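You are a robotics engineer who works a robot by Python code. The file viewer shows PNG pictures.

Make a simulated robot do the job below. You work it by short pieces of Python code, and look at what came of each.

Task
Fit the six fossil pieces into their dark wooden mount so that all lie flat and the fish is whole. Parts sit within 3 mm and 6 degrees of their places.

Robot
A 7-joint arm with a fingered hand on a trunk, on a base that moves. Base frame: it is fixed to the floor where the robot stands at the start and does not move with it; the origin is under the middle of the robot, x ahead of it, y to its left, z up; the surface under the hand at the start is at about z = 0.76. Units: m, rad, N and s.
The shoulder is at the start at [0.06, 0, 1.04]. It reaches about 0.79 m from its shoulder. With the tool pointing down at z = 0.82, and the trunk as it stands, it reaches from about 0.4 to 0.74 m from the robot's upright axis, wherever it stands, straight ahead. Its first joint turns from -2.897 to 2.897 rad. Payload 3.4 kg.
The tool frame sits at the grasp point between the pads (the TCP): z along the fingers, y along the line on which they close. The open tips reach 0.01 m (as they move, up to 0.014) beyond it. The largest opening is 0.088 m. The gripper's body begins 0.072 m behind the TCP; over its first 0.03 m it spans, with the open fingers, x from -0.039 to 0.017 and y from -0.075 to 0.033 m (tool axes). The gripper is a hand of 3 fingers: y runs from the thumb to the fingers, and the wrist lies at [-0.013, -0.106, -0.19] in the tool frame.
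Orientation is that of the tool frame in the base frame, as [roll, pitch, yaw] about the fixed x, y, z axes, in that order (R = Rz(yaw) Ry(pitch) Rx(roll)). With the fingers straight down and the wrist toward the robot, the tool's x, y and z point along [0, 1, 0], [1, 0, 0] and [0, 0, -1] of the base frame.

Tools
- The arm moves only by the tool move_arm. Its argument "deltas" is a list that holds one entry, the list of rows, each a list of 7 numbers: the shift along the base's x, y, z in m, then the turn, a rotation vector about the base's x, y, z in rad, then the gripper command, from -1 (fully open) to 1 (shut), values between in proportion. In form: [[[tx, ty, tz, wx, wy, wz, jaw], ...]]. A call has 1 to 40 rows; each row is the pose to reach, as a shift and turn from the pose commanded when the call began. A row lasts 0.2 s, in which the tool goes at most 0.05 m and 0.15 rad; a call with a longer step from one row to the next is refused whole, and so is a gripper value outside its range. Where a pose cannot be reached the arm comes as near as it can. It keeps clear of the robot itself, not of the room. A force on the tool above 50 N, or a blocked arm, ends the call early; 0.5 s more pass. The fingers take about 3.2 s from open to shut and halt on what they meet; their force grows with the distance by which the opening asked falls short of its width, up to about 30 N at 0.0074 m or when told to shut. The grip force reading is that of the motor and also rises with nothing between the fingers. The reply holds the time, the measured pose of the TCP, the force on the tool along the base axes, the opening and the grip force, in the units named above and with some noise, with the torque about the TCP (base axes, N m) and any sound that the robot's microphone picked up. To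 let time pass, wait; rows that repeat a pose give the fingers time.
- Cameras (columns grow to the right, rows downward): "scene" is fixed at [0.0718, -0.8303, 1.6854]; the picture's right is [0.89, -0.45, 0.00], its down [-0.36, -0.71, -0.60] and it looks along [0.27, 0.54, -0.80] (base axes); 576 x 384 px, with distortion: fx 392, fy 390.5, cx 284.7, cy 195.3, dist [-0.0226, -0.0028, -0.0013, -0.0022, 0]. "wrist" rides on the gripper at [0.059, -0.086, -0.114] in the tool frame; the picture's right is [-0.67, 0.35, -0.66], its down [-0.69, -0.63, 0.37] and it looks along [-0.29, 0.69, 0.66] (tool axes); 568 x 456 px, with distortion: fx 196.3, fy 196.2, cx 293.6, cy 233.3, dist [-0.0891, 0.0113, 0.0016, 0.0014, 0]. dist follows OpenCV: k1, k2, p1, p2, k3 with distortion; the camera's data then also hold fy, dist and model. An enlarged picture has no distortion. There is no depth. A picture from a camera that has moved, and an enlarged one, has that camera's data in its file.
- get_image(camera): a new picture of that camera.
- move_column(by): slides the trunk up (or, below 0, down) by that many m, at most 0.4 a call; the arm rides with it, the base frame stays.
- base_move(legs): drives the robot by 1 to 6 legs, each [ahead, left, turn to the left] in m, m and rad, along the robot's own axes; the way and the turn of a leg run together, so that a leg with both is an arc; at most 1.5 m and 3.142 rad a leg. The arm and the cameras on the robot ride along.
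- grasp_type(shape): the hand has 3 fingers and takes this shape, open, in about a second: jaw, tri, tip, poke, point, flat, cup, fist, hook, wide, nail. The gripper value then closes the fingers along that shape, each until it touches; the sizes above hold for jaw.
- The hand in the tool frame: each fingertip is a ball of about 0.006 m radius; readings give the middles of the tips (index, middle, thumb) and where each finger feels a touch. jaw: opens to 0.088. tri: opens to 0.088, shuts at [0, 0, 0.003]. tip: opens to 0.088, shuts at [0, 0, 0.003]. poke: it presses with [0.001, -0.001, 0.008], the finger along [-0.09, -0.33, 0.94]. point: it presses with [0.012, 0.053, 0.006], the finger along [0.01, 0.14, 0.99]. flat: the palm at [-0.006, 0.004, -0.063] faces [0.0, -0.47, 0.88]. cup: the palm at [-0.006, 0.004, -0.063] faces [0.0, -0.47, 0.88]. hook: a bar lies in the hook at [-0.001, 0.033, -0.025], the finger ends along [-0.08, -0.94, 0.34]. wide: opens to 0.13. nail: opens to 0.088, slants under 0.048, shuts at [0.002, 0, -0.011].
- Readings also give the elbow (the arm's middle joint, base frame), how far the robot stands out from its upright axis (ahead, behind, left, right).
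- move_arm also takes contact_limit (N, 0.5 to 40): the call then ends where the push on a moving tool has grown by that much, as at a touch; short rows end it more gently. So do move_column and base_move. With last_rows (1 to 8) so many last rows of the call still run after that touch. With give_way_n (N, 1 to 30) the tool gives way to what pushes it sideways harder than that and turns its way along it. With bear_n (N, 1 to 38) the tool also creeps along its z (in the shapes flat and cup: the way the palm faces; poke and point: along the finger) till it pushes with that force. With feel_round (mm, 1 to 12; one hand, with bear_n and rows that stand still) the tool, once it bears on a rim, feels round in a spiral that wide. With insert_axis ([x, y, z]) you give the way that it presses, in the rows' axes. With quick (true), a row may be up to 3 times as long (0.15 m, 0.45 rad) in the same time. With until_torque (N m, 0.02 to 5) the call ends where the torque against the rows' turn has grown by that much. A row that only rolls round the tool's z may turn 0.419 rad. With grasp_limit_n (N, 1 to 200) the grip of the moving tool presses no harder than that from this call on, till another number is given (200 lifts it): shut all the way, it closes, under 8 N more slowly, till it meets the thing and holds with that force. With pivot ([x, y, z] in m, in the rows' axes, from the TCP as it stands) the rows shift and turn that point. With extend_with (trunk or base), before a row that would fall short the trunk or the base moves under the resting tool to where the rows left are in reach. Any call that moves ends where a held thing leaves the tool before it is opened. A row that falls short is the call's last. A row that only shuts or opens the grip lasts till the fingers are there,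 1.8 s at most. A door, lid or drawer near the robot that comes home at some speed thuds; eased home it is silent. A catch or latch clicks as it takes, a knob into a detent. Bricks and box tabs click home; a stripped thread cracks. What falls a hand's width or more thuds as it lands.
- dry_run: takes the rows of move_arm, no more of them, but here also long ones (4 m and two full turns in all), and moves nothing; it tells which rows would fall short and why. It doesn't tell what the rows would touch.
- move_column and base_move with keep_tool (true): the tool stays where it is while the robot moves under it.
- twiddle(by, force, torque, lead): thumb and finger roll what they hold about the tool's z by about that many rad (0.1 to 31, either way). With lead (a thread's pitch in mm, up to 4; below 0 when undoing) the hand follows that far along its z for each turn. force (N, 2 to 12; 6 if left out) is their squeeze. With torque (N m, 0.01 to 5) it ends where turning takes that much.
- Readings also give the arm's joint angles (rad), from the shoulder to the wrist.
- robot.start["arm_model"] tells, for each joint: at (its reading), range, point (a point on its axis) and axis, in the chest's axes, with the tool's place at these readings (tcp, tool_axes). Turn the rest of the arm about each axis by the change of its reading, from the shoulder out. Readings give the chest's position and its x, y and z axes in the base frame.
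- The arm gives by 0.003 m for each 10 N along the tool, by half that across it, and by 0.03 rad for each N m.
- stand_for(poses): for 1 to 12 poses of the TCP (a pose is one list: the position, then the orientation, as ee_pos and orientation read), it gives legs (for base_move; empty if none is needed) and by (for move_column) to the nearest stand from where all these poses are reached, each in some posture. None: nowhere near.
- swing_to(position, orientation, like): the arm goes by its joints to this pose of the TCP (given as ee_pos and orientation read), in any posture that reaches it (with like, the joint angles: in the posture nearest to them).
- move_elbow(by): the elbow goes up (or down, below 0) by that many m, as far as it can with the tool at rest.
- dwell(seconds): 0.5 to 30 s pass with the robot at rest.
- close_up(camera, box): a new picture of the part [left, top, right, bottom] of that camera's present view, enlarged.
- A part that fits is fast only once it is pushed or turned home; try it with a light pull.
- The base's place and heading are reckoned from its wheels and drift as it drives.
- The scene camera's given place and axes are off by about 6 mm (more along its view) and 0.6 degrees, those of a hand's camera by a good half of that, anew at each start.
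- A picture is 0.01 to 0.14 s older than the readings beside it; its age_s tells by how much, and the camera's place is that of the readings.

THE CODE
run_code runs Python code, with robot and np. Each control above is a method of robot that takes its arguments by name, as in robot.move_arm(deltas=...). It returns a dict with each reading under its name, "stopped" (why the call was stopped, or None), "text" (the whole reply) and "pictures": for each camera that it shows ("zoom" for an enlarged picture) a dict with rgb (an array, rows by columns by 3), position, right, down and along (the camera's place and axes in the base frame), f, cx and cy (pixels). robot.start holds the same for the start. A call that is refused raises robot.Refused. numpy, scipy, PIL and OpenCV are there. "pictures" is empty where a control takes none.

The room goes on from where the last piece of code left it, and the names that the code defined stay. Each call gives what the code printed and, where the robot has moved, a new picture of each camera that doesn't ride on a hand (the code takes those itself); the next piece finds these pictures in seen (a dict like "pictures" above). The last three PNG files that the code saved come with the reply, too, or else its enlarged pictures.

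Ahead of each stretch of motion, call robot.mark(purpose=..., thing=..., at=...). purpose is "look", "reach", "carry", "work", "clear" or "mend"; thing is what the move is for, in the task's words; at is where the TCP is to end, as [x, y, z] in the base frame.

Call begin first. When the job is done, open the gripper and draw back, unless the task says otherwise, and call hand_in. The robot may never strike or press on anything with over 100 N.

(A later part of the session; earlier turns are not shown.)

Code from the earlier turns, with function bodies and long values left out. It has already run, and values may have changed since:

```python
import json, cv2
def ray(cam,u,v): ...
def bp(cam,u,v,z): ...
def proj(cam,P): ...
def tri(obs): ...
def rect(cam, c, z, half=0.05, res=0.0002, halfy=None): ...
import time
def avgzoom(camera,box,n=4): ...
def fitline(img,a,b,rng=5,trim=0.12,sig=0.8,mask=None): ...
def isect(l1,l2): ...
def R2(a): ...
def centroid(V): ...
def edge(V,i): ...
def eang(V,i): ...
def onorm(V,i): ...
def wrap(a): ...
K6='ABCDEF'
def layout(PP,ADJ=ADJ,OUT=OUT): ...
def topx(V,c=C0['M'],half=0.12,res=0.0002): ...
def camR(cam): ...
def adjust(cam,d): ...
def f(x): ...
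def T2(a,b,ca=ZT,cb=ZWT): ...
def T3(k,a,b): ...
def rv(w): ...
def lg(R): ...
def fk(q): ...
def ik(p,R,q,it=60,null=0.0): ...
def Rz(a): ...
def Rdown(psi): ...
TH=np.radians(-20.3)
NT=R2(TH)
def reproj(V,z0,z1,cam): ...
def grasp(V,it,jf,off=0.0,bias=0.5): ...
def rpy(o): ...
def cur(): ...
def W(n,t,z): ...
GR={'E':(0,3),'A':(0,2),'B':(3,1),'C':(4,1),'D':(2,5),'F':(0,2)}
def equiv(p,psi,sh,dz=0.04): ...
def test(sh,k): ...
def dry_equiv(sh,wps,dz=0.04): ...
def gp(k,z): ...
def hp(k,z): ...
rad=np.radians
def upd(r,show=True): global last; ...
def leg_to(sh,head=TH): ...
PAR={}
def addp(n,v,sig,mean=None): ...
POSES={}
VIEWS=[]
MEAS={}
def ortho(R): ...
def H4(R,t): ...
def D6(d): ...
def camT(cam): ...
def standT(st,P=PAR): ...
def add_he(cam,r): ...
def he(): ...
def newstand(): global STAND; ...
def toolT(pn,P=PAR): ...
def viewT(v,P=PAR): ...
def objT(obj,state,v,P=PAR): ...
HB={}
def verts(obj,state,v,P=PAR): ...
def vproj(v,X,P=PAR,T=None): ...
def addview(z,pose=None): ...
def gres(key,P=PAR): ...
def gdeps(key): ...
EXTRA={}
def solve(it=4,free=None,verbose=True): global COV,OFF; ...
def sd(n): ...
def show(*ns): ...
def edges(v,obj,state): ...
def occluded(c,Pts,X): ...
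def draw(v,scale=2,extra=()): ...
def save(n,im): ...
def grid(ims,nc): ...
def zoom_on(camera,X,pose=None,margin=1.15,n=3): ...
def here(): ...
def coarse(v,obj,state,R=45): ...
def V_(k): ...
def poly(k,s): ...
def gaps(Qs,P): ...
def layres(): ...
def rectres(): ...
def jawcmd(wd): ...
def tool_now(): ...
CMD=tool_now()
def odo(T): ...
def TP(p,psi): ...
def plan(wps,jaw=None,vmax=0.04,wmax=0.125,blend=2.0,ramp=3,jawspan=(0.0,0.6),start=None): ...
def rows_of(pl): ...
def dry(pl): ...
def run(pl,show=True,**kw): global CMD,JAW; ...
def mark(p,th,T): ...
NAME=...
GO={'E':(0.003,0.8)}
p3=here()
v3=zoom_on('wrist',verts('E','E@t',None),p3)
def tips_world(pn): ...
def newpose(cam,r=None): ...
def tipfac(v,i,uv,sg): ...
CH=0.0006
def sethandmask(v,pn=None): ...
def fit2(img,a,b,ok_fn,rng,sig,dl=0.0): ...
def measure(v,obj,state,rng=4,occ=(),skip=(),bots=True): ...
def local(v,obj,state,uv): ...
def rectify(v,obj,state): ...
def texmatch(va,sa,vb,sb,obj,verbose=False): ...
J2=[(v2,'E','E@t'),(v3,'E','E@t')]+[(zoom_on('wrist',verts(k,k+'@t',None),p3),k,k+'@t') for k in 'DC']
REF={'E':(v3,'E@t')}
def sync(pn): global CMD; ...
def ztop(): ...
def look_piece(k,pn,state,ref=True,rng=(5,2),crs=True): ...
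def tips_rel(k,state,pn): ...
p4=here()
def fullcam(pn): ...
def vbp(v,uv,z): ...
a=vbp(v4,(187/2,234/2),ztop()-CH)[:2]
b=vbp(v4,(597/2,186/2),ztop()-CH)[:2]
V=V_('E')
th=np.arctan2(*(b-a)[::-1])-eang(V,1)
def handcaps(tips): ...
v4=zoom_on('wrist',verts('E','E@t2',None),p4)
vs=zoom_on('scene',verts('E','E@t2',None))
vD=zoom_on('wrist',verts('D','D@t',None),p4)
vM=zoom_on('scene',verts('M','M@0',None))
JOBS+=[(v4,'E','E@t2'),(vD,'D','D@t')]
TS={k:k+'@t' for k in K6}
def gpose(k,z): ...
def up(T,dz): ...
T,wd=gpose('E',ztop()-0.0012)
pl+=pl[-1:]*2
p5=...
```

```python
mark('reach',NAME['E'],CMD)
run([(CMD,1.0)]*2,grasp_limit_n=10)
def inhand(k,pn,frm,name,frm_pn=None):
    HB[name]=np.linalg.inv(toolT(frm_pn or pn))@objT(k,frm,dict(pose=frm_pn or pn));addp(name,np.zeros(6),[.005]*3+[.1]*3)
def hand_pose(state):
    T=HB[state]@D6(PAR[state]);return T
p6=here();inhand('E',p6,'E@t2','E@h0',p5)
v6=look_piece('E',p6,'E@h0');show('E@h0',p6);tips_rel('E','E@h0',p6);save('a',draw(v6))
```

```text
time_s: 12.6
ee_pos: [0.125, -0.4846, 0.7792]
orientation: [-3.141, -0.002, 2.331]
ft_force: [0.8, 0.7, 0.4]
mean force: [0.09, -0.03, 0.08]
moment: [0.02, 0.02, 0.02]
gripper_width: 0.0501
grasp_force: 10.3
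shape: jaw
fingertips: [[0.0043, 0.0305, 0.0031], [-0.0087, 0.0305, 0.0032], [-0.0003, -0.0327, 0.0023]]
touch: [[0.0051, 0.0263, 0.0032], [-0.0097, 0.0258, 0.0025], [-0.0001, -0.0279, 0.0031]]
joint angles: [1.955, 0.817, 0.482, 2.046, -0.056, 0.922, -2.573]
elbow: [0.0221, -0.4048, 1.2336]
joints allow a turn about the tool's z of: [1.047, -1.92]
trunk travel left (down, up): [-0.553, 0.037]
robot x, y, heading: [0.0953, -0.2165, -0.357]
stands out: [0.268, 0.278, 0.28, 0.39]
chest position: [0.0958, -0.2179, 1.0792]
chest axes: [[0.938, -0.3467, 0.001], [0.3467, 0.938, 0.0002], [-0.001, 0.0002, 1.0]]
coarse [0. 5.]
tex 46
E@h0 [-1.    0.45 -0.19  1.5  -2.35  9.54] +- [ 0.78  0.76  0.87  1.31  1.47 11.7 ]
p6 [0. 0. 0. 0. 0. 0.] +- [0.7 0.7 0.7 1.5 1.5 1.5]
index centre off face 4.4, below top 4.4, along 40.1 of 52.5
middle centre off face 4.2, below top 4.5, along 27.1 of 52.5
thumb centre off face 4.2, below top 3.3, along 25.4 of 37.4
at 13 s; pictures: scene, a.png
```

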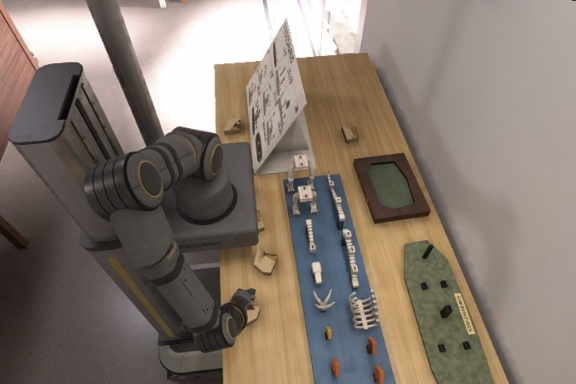

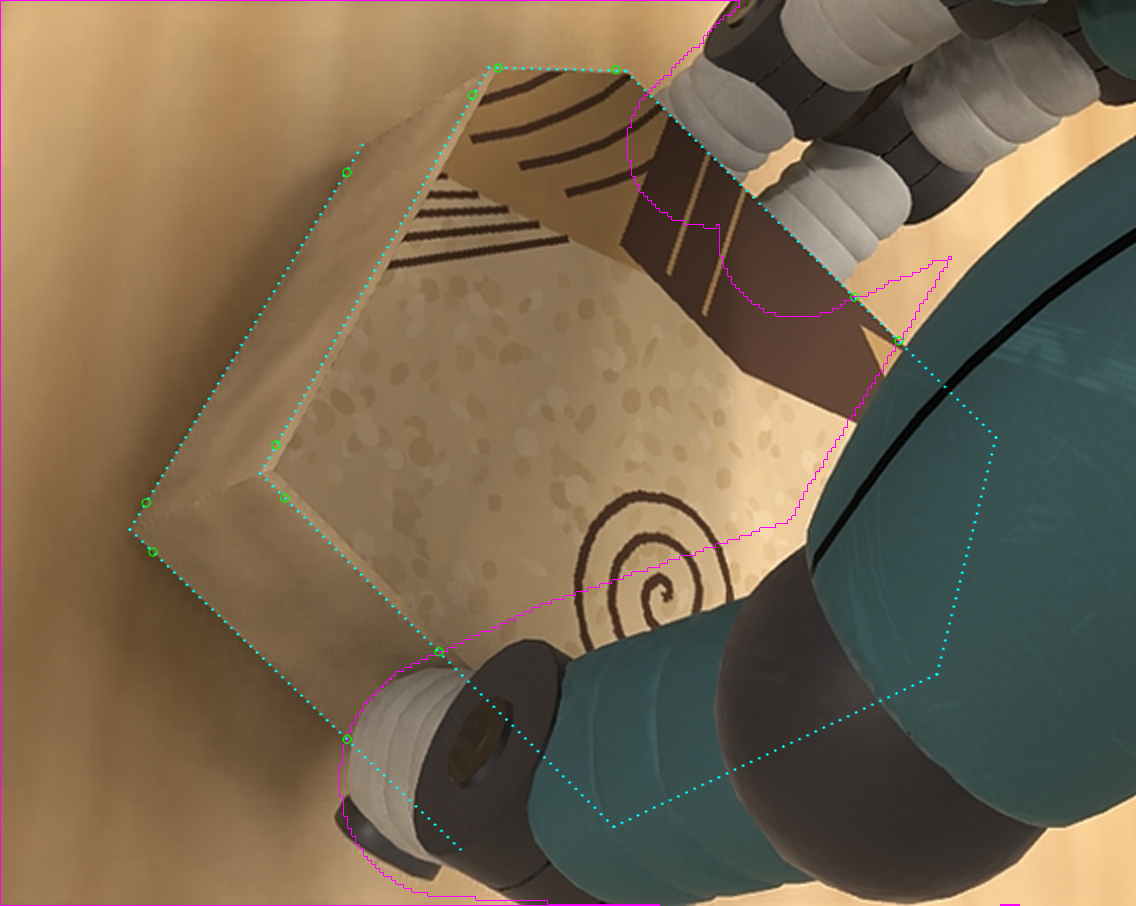

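```python
MS='M@0'
def compose(a,b): return np.r_[a[:2]+R2(a[2])@b[:2],a[2]+b[2]]
def zin(): return PAR['zm'][0]-PAR['dp'][0]+PAR['h'][0]
def tool_for(k,state,lift,off=(0,0),L=None):
    s=compose(PAR[MS],PAR['L'+k] if L is None else L);To=H4(Rz(s[2]),[*(s[:2]+NT@np.array(off)),zin()+lift]);return odo(To@np.linalg.inv(hand_pose(state)))
Th=tool_for('E','E@h0',0.022,(0.003,0.003));print(Th)
a=up(CMD,0.04);b=odo(TP(W(0.36,-0.42,0.91),TH+rad(55)));c=up(Th,0.09)
pl=plan([a,b,c,Th],vmax=0.035,blend=2.0);pl+=pl[-1:]*2
if dry(pl):
    mark('carry',NAME['E'],tool_for('E','E@h0',0));run(pl)
    p7=here();HB['E@h1']=hand_pose('E@h0');addp('E@h1',np.zeros(6),[.005]*3+[.1]*3)
    v7=look_piece('E',p7,'E@h1');show('E@h1');tips_rel('E','E@h1',p7)
    vm=zoom_on('wrist',verts('M',MS,None),p7,margin=1.05);sethandmask(vm);vm['occ']=[('E','E@h1')]
    for v in (vm,v7): MEAS[(v['id'],'M',MS)]={};MEAS[(v['id'],'P',MS)]={}
    vs=zoom_on('scene',verts('P',MS,None),p7);MEAS[(vs['id'],'P',MS)]={};MEAS[(vs['id'],'E','E@h1')]={}
    save('a',draw(v7));save('b',draw(vm));save('c',draw(vs))
```

```text
[[ 0.2067  0.9784 -0.0046  0.6297]
 [ 0.9784 -0.2067  0.0026 -0.3671]
 [ 0.0016 -0.0051 -1.      0.818 ]
 [ 0.      0.      0.      1.    ]]
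26 rows: every row is in reach
time_s: 18.8
ee_pos: [0.6312, -0.3666, 0.8181]
orientation: [3.14, -0.002, 1.358]
ft_force: [0.6, -0.1, -1.2]
mean force: [0.08, -0.14, -0.96]
moment: [0.0, -0.05, 0.0]
gripper_width: 0.049
grasp_force: 9.3
shape: jaw
fingertips: [[0.0042, 0.0295, 0.0035], [-0.0085, 0.031, 0.0029], [0.0003, -0.0321, 0.0012]]
touch: [[0.004, 0.0264, 0.0031], [-0.0088, 0.0258, 0.0038], [-0.0012, -0.0273, 0.0019]]
joint angles: [0.171, 0.733, 0.243, 1.871, 0.513, -0.101, -0.71]
elbow: [0.3306, -0.3312, 1.2518]
joints allow a turn about the tool's z of: [0.349, -2.094]
trunk travel left (down, up): [-0.553, 0.037]
robot x, y, heading: [0.0953, -0.2165, -0.357]
stands out: [0.612, 0.278, 0.28, 0.273]
chest position: [0.0981, -0.2183, 1.0802]
chest axes: [[0.938, -0.3467, 0.0], [0.3467, 0.938, -0.0005], [0.0002, 0.0005, 1.0]]
coarse [-44.  45.]
tex 0
E@h1 [ -6.77   2.27  -7.16 113.12  62.72  41.45] +- [ 0.79  0.8   0.97 11.9   7.69 14.73]
index centre off face 10.4, below top -4.9, along 38.1 of 52.5
middle centre off face 11.1, below top -6.8, along 25.4 of 52.5
thumb centre off face -3.1, below top -2.4, along 23.5 of 37.4
at 19 s; pictures: scene, a.png, b.png, c.png
```

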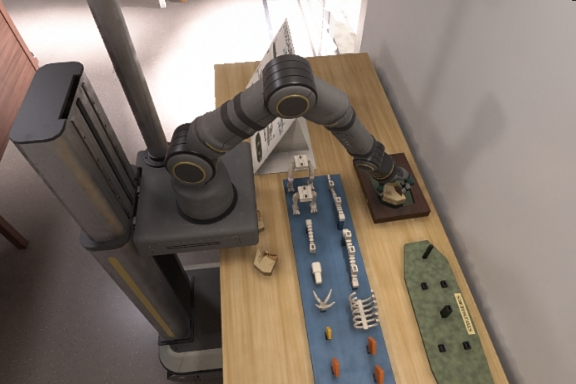

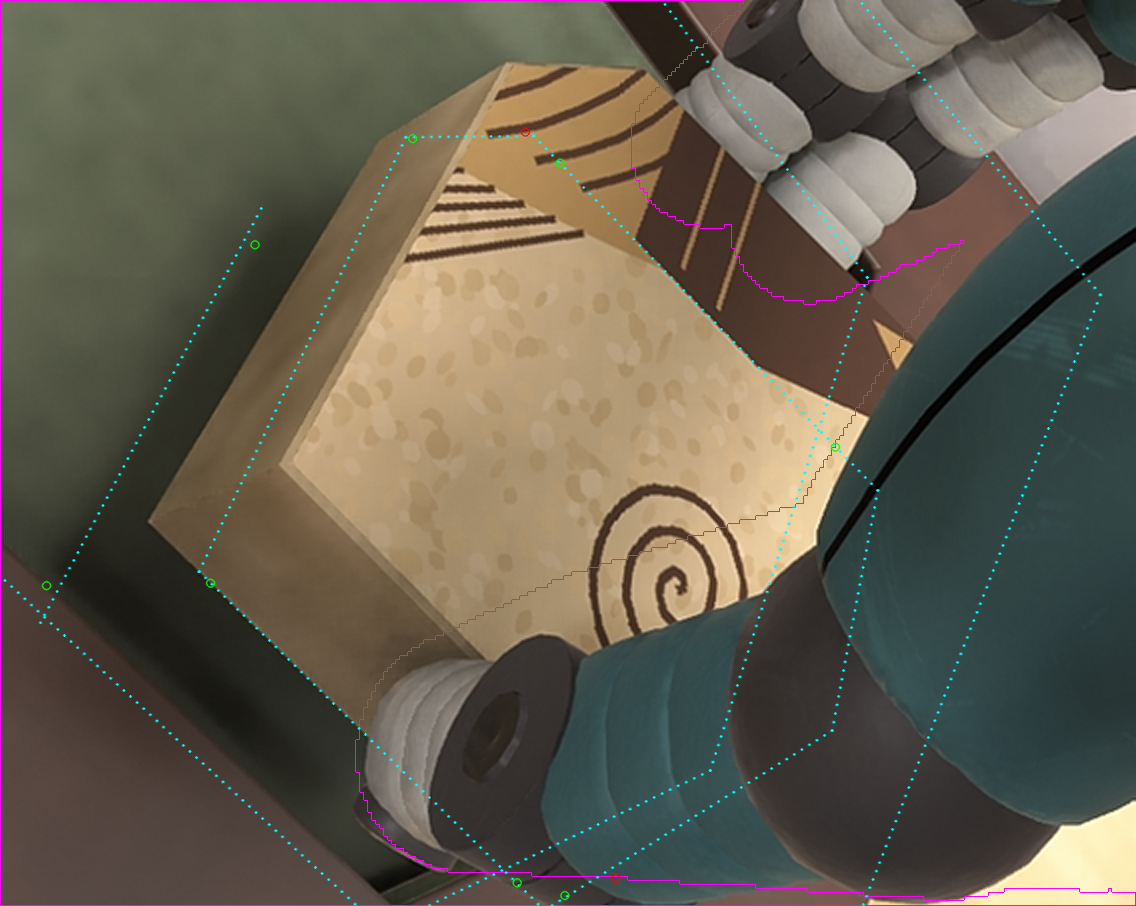

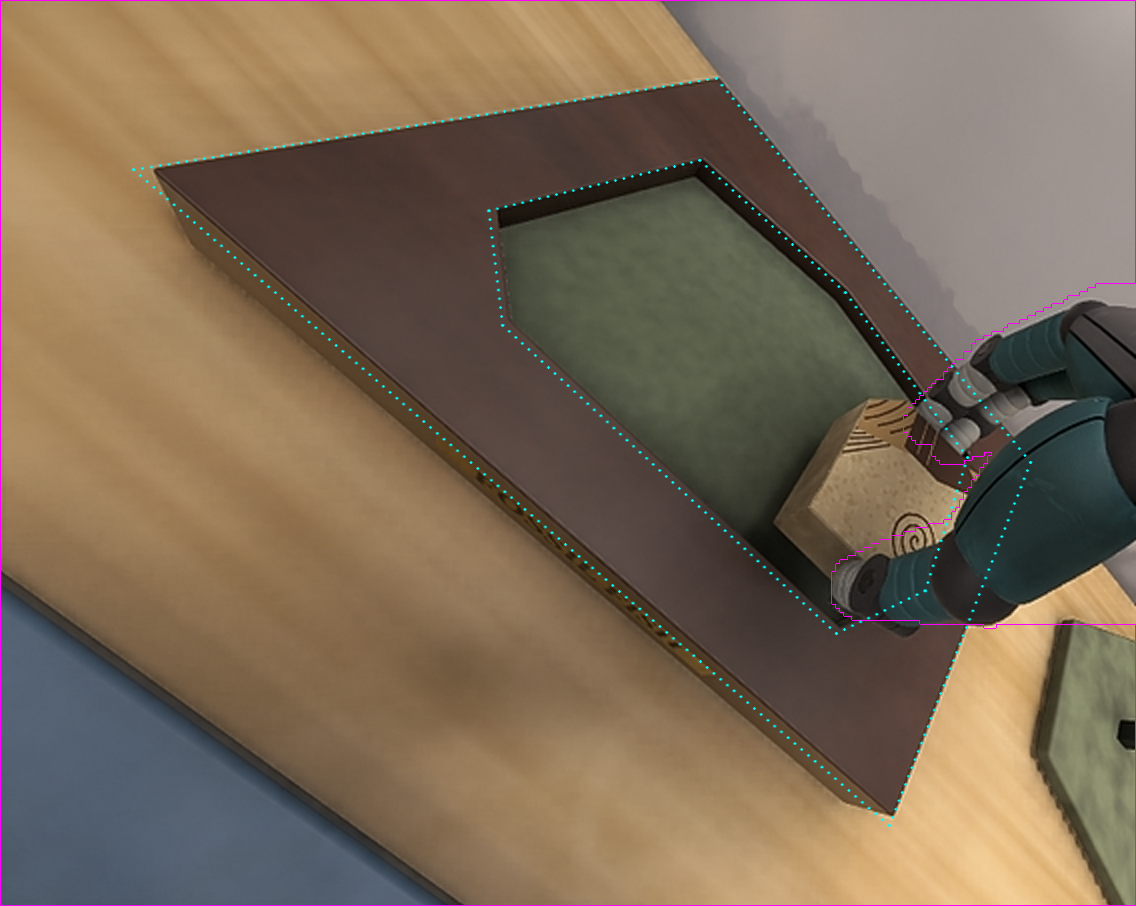

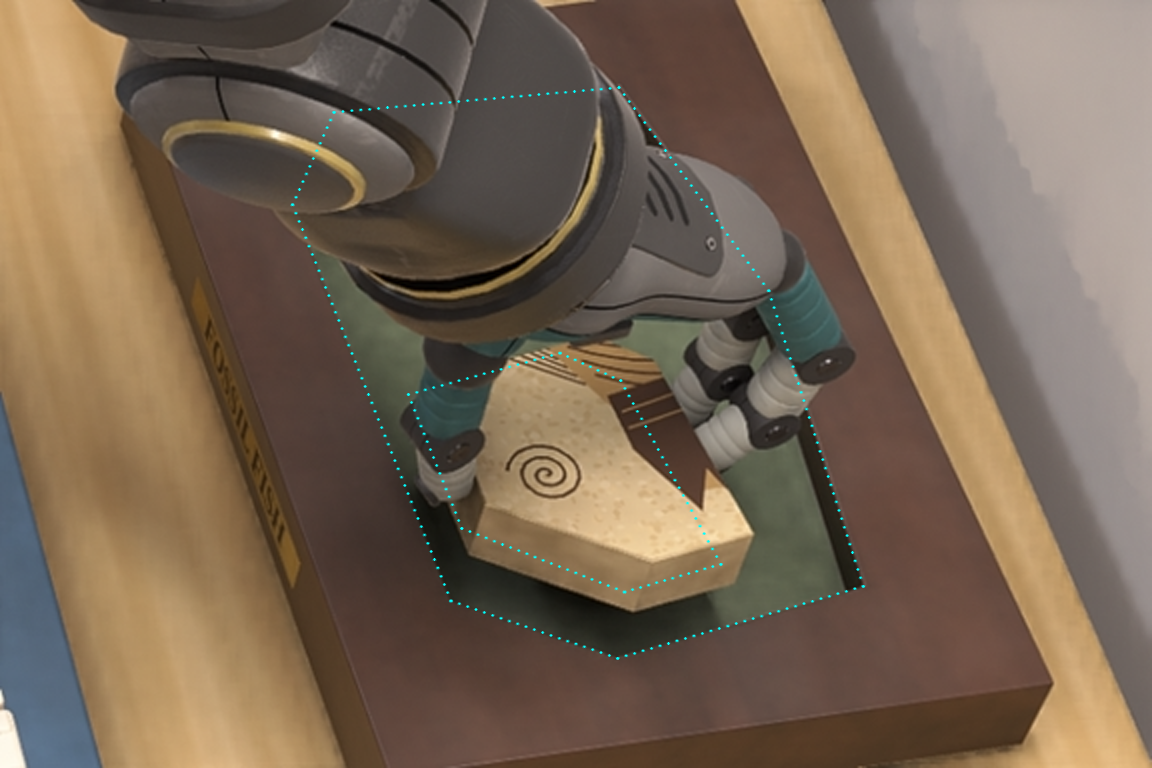

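```python
def refit(v,k,state,rng=(10,5,2),free=None):
    for rg in rng: measure(v,k,state,rng=rg);solve(it=3,verbose=False,free=free or [state])
    if k in REF and REF[k][0] is not v:
        for _ in range(2): n=texmatch(*REF[k],v,state,k);solve(it=2,verbose=False,free=free or [state])
        print('tex',k,n)
PAR['E@h1'][:]=0;MEAS[(v7['id'],'E','E@h1')]={};solve();refit(v7,'E','E@h1');show('E@h1');tips_rel('E','E@h1',p7)
XP=verts('P',MS,None);XM=verts('M',MS,None)
vz=[zoom_on('wrist',XP[[0,6,5,13]],p7,margin=1.3),zoom_on('wrist',XP[[4,5,11,12]],p7,margin=1.6),zoom_on('wrist',np.array([XP[1],0.5*(XP[0]+XP[1]),XM[1]]),p7,margin=1.1),zoom_on('wrist',XM[[0]],p7)]
save('a',grid([v['rgb'] for v in vz],2));save('b',draw(v7))
```

```text
n 1353 median |r| 0.16 >3: 11
tex E 45
E@h1 [-0.06 -0.56  0.16  1.41  0.38 -3.25] +- [0.06 0.06 0.09 1.08 1.26 0.64]
index centre off face 3.3, below top 4.9, along 40.7 of 52.5
middle centre off face 4.7, below top 4.3, along 28.0 of 52.5
thumb centre off face 3.8, below top 2.3, along 24.4 of 37.4
at 19 s; pictures: a.png, b.png
```

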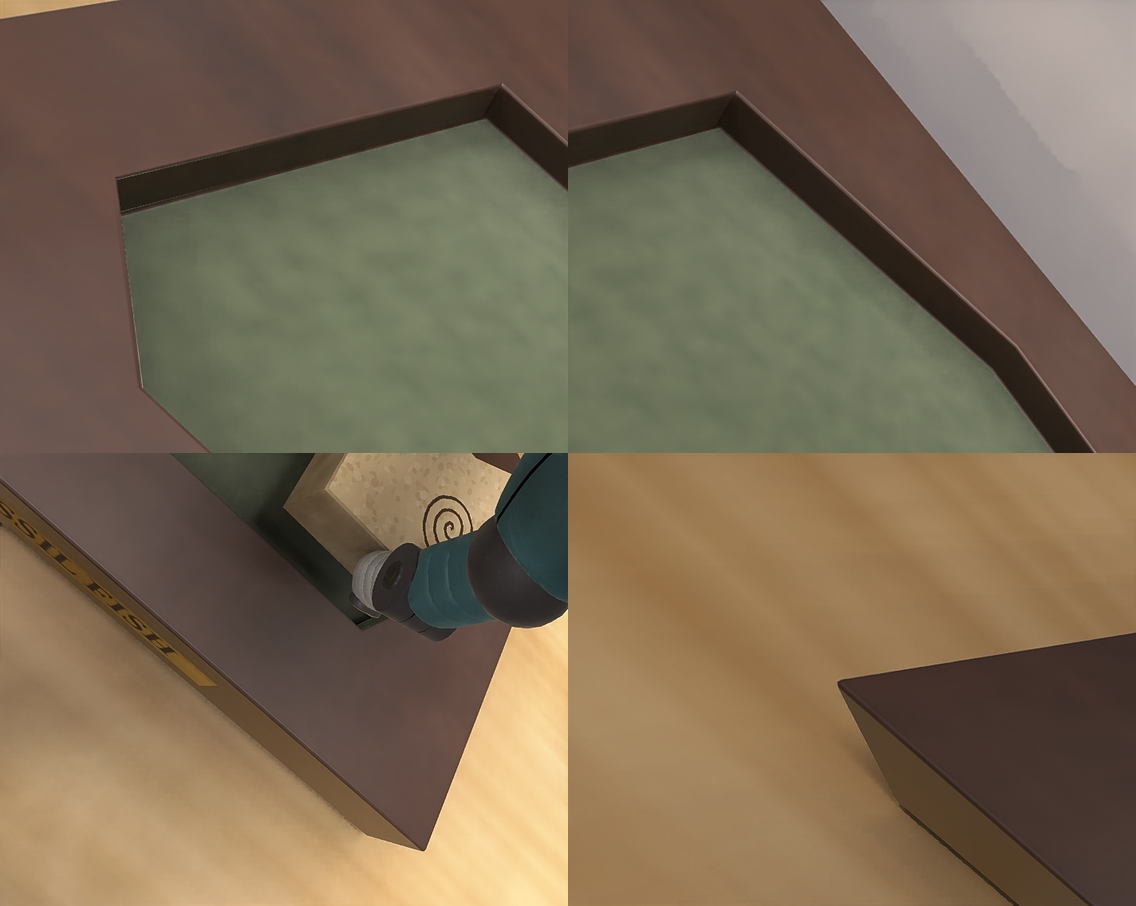

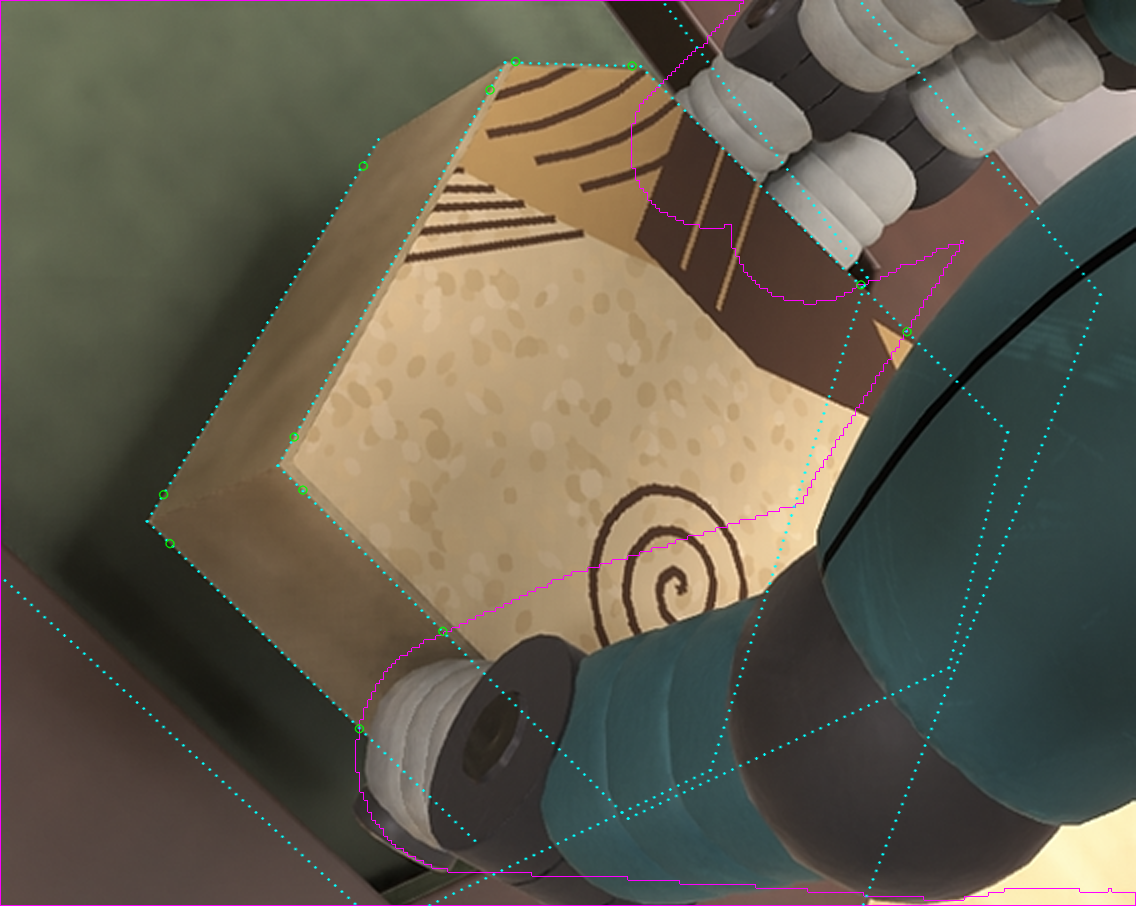

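```python
addp('pr',0.0107,0.001)
def objT(obj,state,v,P=PAR):
    s=P[state]
    if obj in 'PM': return H4(Rz(s[2]),[s[0],s[1],P['zm'][0]])
    kind=state.split('@')[1][0]
    if kind=='t': return H4(Rz(s[2]),[s[0],s[1],P['zt'][0]+P['h'][0]])
    if kind=='i': return H4(Rz(s[2]),[s[0],s[1],P['zm'][0]+P['pr'][0]])
    if kind=='h': return toolT(v['pose'],P)@HB[state]@D6(s)
    if kind=='f': return HB[state]@D6(s)
def zin(): return PAR['zm'][0]+PAR['pr'][0]
def gdeps(key):
    vi,obj,state=key;v=VIEWS[vi];d=['V'+obj,state]
    d+=['zm','dp'] if obj in 'PM' else (['zt','h'] if '@t' in state else (['zm','pr'] if '@i' in state else ['h']))
    d+=['dS'] if v['kind']=='scene' else ['dW']
    if v['kind']=='wrist' or '@h' in state: d+=[v['pose'],POSES[v['pose']]['st']]
    return d
def measure(v,obj,state,rng=4,occ=(),skip=(),bots=True):
    X,E=edges(v,obj,state);T=viewT(v);uv=vproj(v,X);c=T[:3,3];dep=(X-c)@T[:3,2];M={};nn=len(X)//2;up=(X[0]-X[nn])/np.linalg.norm(X[0]-X[nn])
    OX=[verts(o,s_,v) for o,s_ in (occ or v.get('occ',())) if o!=obj and o not in 'PM']
    for i,j,kind in E:
        if (i,j) in skip or (obj,i,j) in v.get('skip',()) or min(dep[i],dep[j])<0.02 or (kind=='bot' and (not bots or '@i' in state or '@f' in state or (v.get('nobot') and obj!='P'))): continue
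        def okf(s,pts):
            s3=s/dep[j]/((1-s)/dep[i]+s/dep[j]);P3=X[i]+s3[:,None]*(X[j]-X[i]);ok=np.ones(len(s),bool)
            side=np.cross(X[j]-X[i],X[i]-c);side*=0.0012/np.linalg.norm(side)
            for O in OX:
                for sg_ in (-1,1): ok&=~occluded(c,c+(P3+sg_*side-c)*(1+0.004/np.linalg.norm(X[i]-c)),O)
            if v.get('mask') is not None:
                H,W_=v['mask'].shape;ii=np.clip(pts.round().astype(int),0,[W_-1,H-1]);ok&=v['mask'][ii[:,1],ii[:,0]]
            return ok
        dl=0.0;ch=0.0005 if obj in 'PM' else CH
        if kind=='top':
            out=np.cross(X[j]-X[i],up);out/=np.linalg.norm(out)*(-1 if obj=='P' else 1);m=(X[i]+X[j])/2;t=(uv[j]-uv[i])/np.linalg.norm(uv[j]-uv[i]);n=np.array([-t[1],t[0]])
            q=vproj(v,[m,m-ch*out+ch*up,m-ch*out],T=T);d=(q[1]-q[0])@n;dl=([0] if obj in 'PM' else [0,d]) if d*((q[2]-q[0])@n)>0 else [d]
        f_=fit2(v['rgbf'],uv[i],uv[j],okf,rng,0.9,dl)
        if f_ is None: continue
        a,b=f_[0];t=(b-a)/np.linalg.norm(b-a)
        f_=fit2(v['rgbf'],a+t*((uv[i]-a)@t),a+t*((uv[j]-a)@t),okf,1.0,0.8,dl)
        if f_ is None or f_[1]<0.003: continue
        mmpx=v['f']/(0.5*(dep[i]+dep[j]))/1000
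        sg=np.hypot(0.35,0.06*mmpx)*(1+0.006/f_[1])*max(1,np.sqrt(60/f_[2]))*(3 if kind=='bot' else 1)*(1.5 if obj=='M' else 1)
        M[(i,j)]=(f_[0],sg)
    MEAS[(v['id'],obj,state)]=M;return M
def armmask(v,pn):
    """for scene views: hand and arm as capsules"""
    r=POSES[pn]['r'];Tt=toolT(pn);q=np.array(r['joint angles']);p,R,pts,_=fk(q);A=Tt@np.linalg.inv(H4(R,p));pts=pts@A[:3,:3].T+A[:3,3];w=lambda x:Tt[:3,:3]@x+Tt[:3,3]
    C=[(w(a),w(b),r0+.002,r1+.002) for a,b,r0,r1 in handcaps(r['fingertips'])[:-1]]+[(pts[6],pts[5],0.043,0.05),(pts[5],pts[4],.05,.055),(pts[4],pts[3],.06,.065),(pts[3],pts[1],.065,.07)]
    T=viewT(v);H,W_=v['rgb'].shape[:2];U,V=np.meshgrid(np.arange(0,W_,2),np.arange(0,H,2));D=np.stack([(U-v['cx'])/v['f'],(V-v['cy'])/v['f'],np.ones(U.shape)],2)@T[:3,:3].T;D/=np.linalg.norm(D,axis=2,keepdims=True);ok=np.ones(U.shape,bool)
    for a,b,r0,r1 in C:
        for s in np.linspace(0,1,10):
            p=a+s*(b-a)-T[:3,3];d=D@p;ok&=~((d>0)&(p@p-d*d<(r0+s*(r1-r0))**2))
    v['mask']=cv2.resize(ok.astype(np.uint8),None,fx=2,fy=2,interpolation=cv2.INTER_NEAREST)[:H,:W_]>0
armmask(vs,p7)
for v in vz+[v7]: sethandmask(v)
for v in vz+[v7,vs]: v['occ']=[('E','E@h1')]
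for rg in (10,4):
    for o in 'PM': measure(vm,o,MS,rng=rg,bots=False)
    solve(it=3)
for rg in (4,2):
    for v in [vm,v7,vs]+vz[:3]:
        for o in 'PM': measure(v,o,MS,rng=rg)
    measure(vs,'E','E@h1',rng=rg+1);print(texmatch(*REF['E'],vs,'E@h1','E'))
    solve(it=3)
for j in JOBS:
    if j[1] in 'PM': measure(*j,rng=2)
solve()
show('dS','dW','zt','h','zm','dp','st1','gap',p7,'E@h1')
def report(k,state,pn,others=()):
    Tm=np.linalg.inv(objT('P',MS,None));v=dict(pose=pn);To=Tm@objT(k,state,v);X=verts(k,state,v)@Tm[:3,:3].T+Tm[:3,3];n=len(X)//2
    L=PAR['L'+k];yaw=np.arctan2(To[1,0],To[0,0])
    print(k,'off (n,t) mm',((To[:2,3]-L[:2])@NT*1e3).round(2),'yaw deg %.2f'%np.degrees(wrap(yaw-L[2])),'above seat mm %.2f'%((To[2,3]-PAR['pr'][0])*1e3),'tilt deg',np.degrees(To[:2,2]@NT).round(2))
    Qs={k:X[n:,:2]}
    for o,s_ in others: Y=verts(o,s_,v)@Tm[:3,:3].T+Tm[:3,3];Qs[o]=Y[:len(Y)//2,:2]
    print('  gaps',{a:(b*1e3).round(2).tolist() for a,b in gaps(Qs,V_('P')).items() if k in a})
report('E','E@h1',p7)
save('a',draw(vm));save('b',grid([draw(v,1) for v in vz[:3]+[v7]],2));save('c',draw(vs))
```

```text
n 1473 median |r| 0.16 >3: 18
n 1473 median |r| 0.16 >3: 12
52
n 1657 median |r| 0.17 >3: 12
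51
n 1655 median |r| 0.17 >3: 12
n 1655 median |r| 0.17 >3: 12
dS [ 0.77  1.16  4.95 -7.65  1.9  12.71] +- [1.25 1.35 1.39 0.95 1.47 1.82]
dW [-2.4  -1.17 -2.78 -3.8  -2.29 -1.69] +- [0.33 0.38 0.99 1.28 0.97 1.25]
zt [761.03] +- [0.77]
h [19.35] +- [0.09]
zm [786.36] +- [0.78]
dp [9.38] +- [0.12]
st1 [ 3.21 -5.73 -3.41] +- [0.9  0.97 1.65]
gap [0.37 0.55] +- [0.24 0.17]
p7 [-0.17  0.25 -0.33 -0.7   0.34 -0.37] +- [0.56 0.61 0.55 0.95 1.05 0.87]
E@h1 [-0.1  -0.59  0.14  1.44  0.18 -3.2 ] +- [ 0.68  0.64  0.71  1.12  1.25 11.22]
E off (n,t) mm [2.14 3.17] yaw deg -0.44 above seat mm 21.68 tilt deg [-0.27 -0.1 ]
  gaps {'E0|': [3.16, 2.88], 'E1|': [4.63, 4.32], 'E2|': [3.29, 3.05]}
at 19 s; pictures: a.png, b.png, c.png
```

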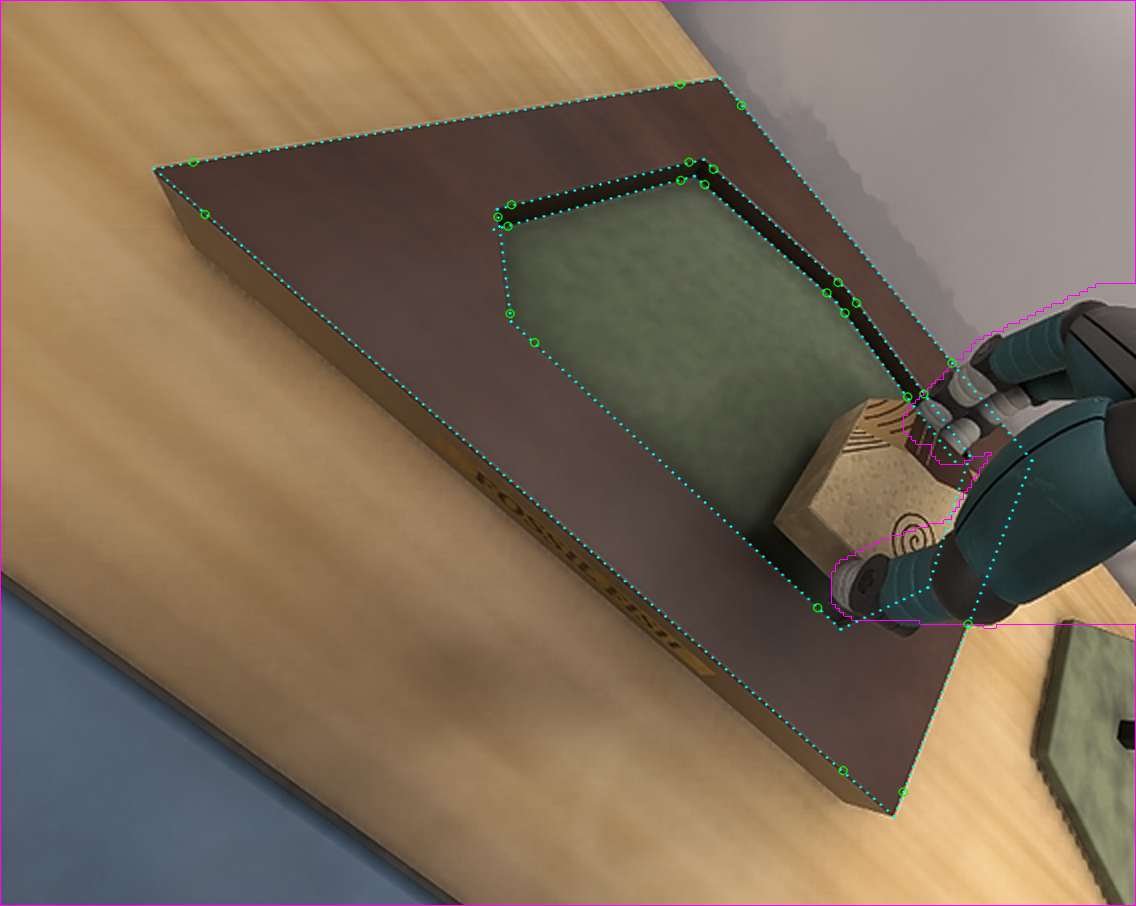

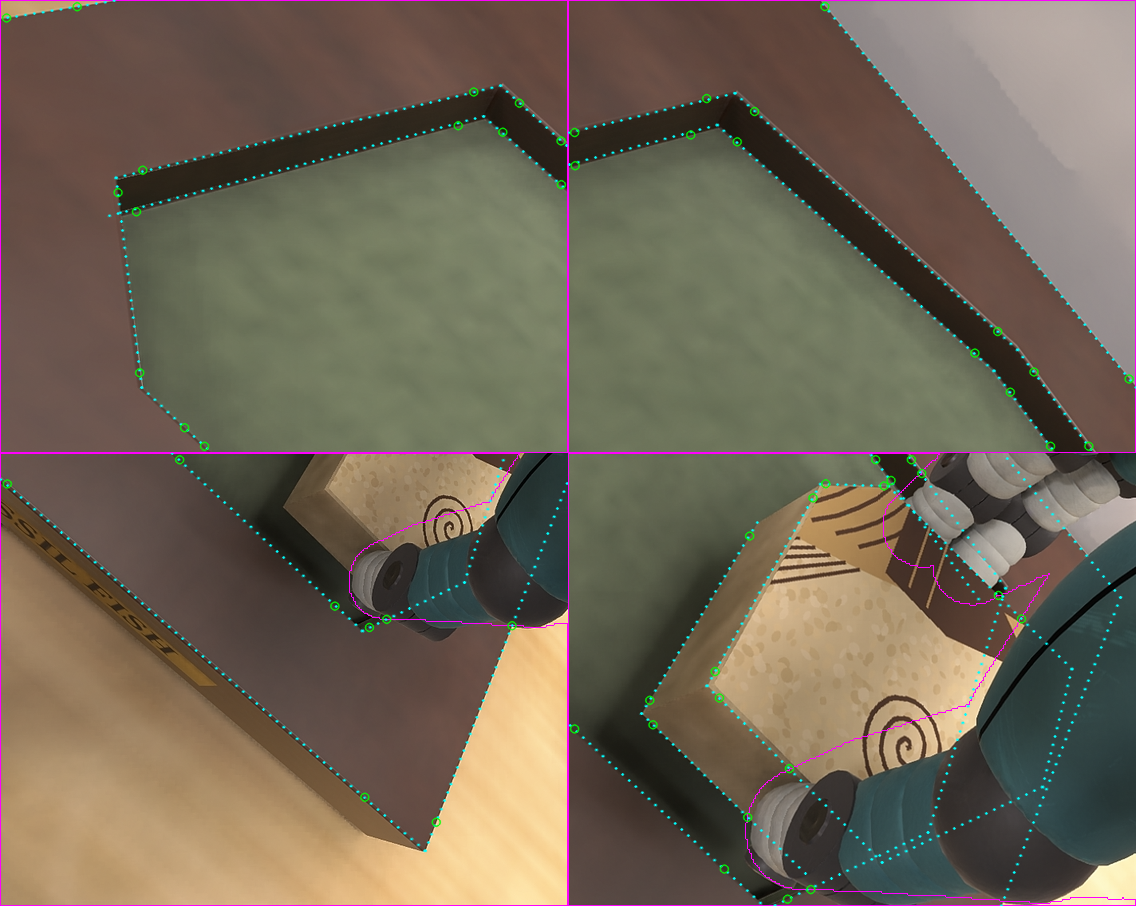

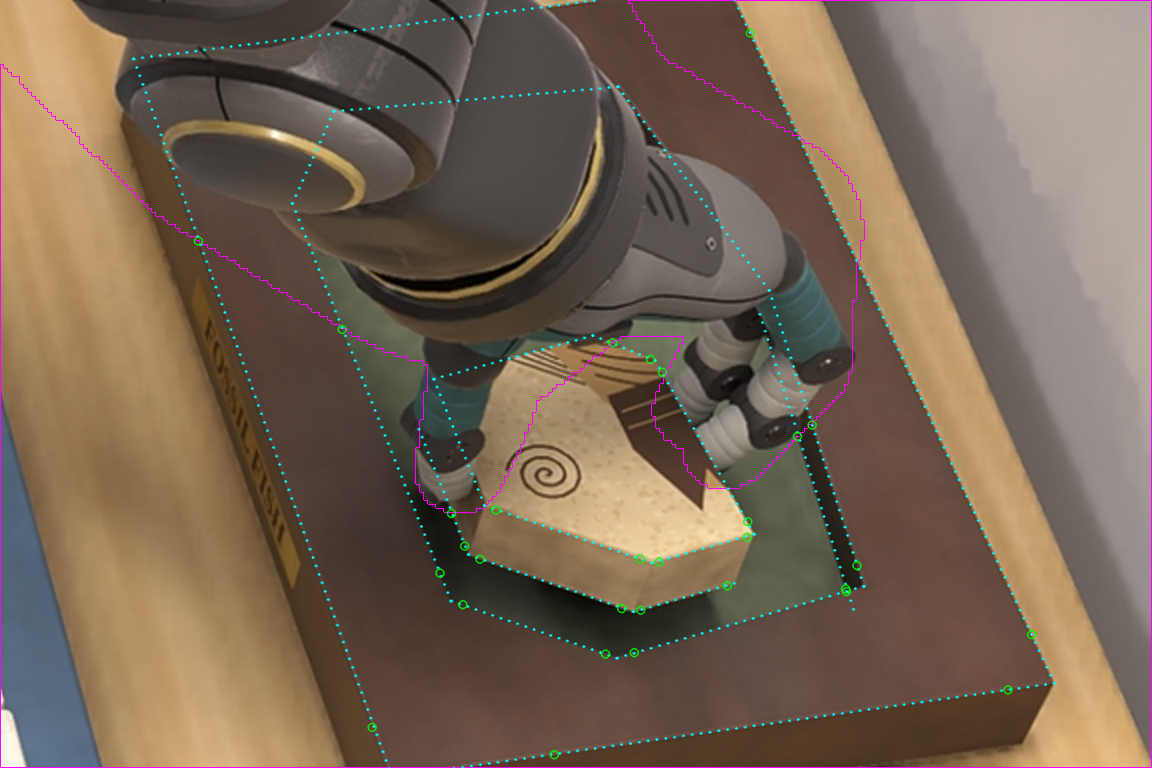

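```python
addp('pr',0.0101,0.0006)
PLACED=[]
def newhand(k,prev):
    n='%s@h%d'%(k,int(prev.split('@h')[1])+1);HB[n]=hand_pose(prev);addp(n,np.zeros(6),[.005]*3+[.1]*3);return n
def fit_mount(views,pn,rngs=(10,4),full=True):
    fr=[pn,POSES[pn]['st']] if POSES[pn].get('first') else [pn]
    for rg in rngs:
        for o in 'PM': measure(views[0],o,MS,rng=rg,bots=False)
        for o,s_ in PLACED: measure(views[0],o,s_,rng=rg)
        solve(it=3,free=fr,verbose=False)
    for rg in (4,2):
        for v in views:
            for o in 'PM': measure(v,o,MS,rng=rg)
            for o,s_ in PLACED:
                measure(v,o,s_,rng=rg)
                if rg==2: texmatch(*REF[o],v,s_,o)
        solve(it=2,free=fr,verbose=False)
def look_place(k,prev,pics=True):
    global LV
    pn=here();st=newhand(k,prev);occ=[(k,st)]+PLACED;X=verts(k,st,dict(pose=pn))
    vp=zoom_on('wrist',X,pn);vm=zoom_on('wrist',verts('M',MS,None),pn,margin=1.0);vq=zoom_on('wrist',X,pn,margin=2.0);vs=zoom_on('scene',verts('P',MS,None),pn)
    for v in (vp,vm,vq): sethandmask(v);v['occ']=occ
    refit(vp,k,st,rng=(8,4,2));armmask(vs,pn);vs['occ']=occ
    fit_mount([vm,vq,vp,vs],pn)
    measure(vs,k,st,rng=2.5);texmatch(*REF[k],vs,st,k)
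    solve(it=3);report(k,st,pn,PLACED);show(st,pn,'gap');LV=(vp,vm,vq,vs)
    if pics: save('a',draw(vq));save('b',grid([draw(vp,1),draw(vm,1)],2));save('c',draw(vs))
    return pn,st
sync(p7)
T=tool_for('E','E@h1',0.0018,(0.001,0.001))
mark('carry',NAME['E'],tool_for('E','E@h1',0))
pl=plan([T],vmax=0.005,ramp=1);pl+=pl[-1:]*2
run(pl,contact_limit=2.5)
t0=time.time();p8,sE=look_place('E','E@h1');print(time.time()-t0);tips_rel('E',sE,p8)
```

```text
aim error mm/mrad [ 0.43 -0.18  0.02] [-1.5 -5.3 -5.9]
time_s: 20.6
ee_pos: [0.6285, -0.3703, 0.7978]
orientation: [-3.133, -0.004, 1.366]
ft_force: [-0.8, 1.0, 0.5]
mean force: [0.12, -0.01, 0.2]
moment: [0.0, -0.07, 0.01]
gripper_width: 0.0486
grasp_force: 9.9
shape: jaw
fingertips: [[0.0042, 0.0295, 0.0035], [-0.0092, 0.0309, 0.0027], [0.0003, -0.0321, 0.0012]]
touch: [[0.0042, 0.0259, 0.0036], [-0.0089, 0.0262, 0.0033], [-0.0012, -0.028, 0.002]]
joint angles: [0.213, 0.801, 0.281, 1.85, 0.471, -0.134, -0.716]
elbow: [0.334, -0.3437, 1.2347]
joints allow a turn about the tool's z of: [0.349, -1.92]
trunk travel left (down, up): [-0.553, 0.037]
robot x, y, heading: [0.0953, -0.2165, -0.357]
stands out: [0.61, 0.278, 0.28, 0.273]
chest position: [0.098, -0.2182, 1.0803]
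chest axes: [[0.938, -0.3466, 0.0001], [0.3466, 0.938, -0.0005], [0.0001, 0.0005, 1.0]]
tex E 44
n 1925 median |r| 0.17 >3: 14
E off (n,t) mm [0.67 0.16] yaw deg -0.08 above seat mm 1.84 tilt deg [ 0.02 -0.1 ]
  gaps {'E0|': [1.22, 1.19], 'E1|': [1.1, 1.03], 'E2|': [0.61, 0.54]}
E@h2 [-0.02 -0.07  0.15 -2.52 -2.11 -2.13] +- [ 0.67  0.62  0.69  1.13  1.25 11.1 ]
p8 [ 0.08  0.13 -0.49  0.93  0.94  2.04] +- [0.44 0.46 0.43 0.96 1.03 0.81]
gap [0.39 0.52] +- [0.24 0.16]
9.178968667984009
index centre off face 3.3, below top 5.1, along 41.0 of 52.6
middle centre off face 4.6, below top 4.4, along 27.6 of 52.6
thumb centre off face 3.7, below top 2.4, along 24.4 of 37.5
at 21 s; pictures: scene, a.png, b.png, c.png
```

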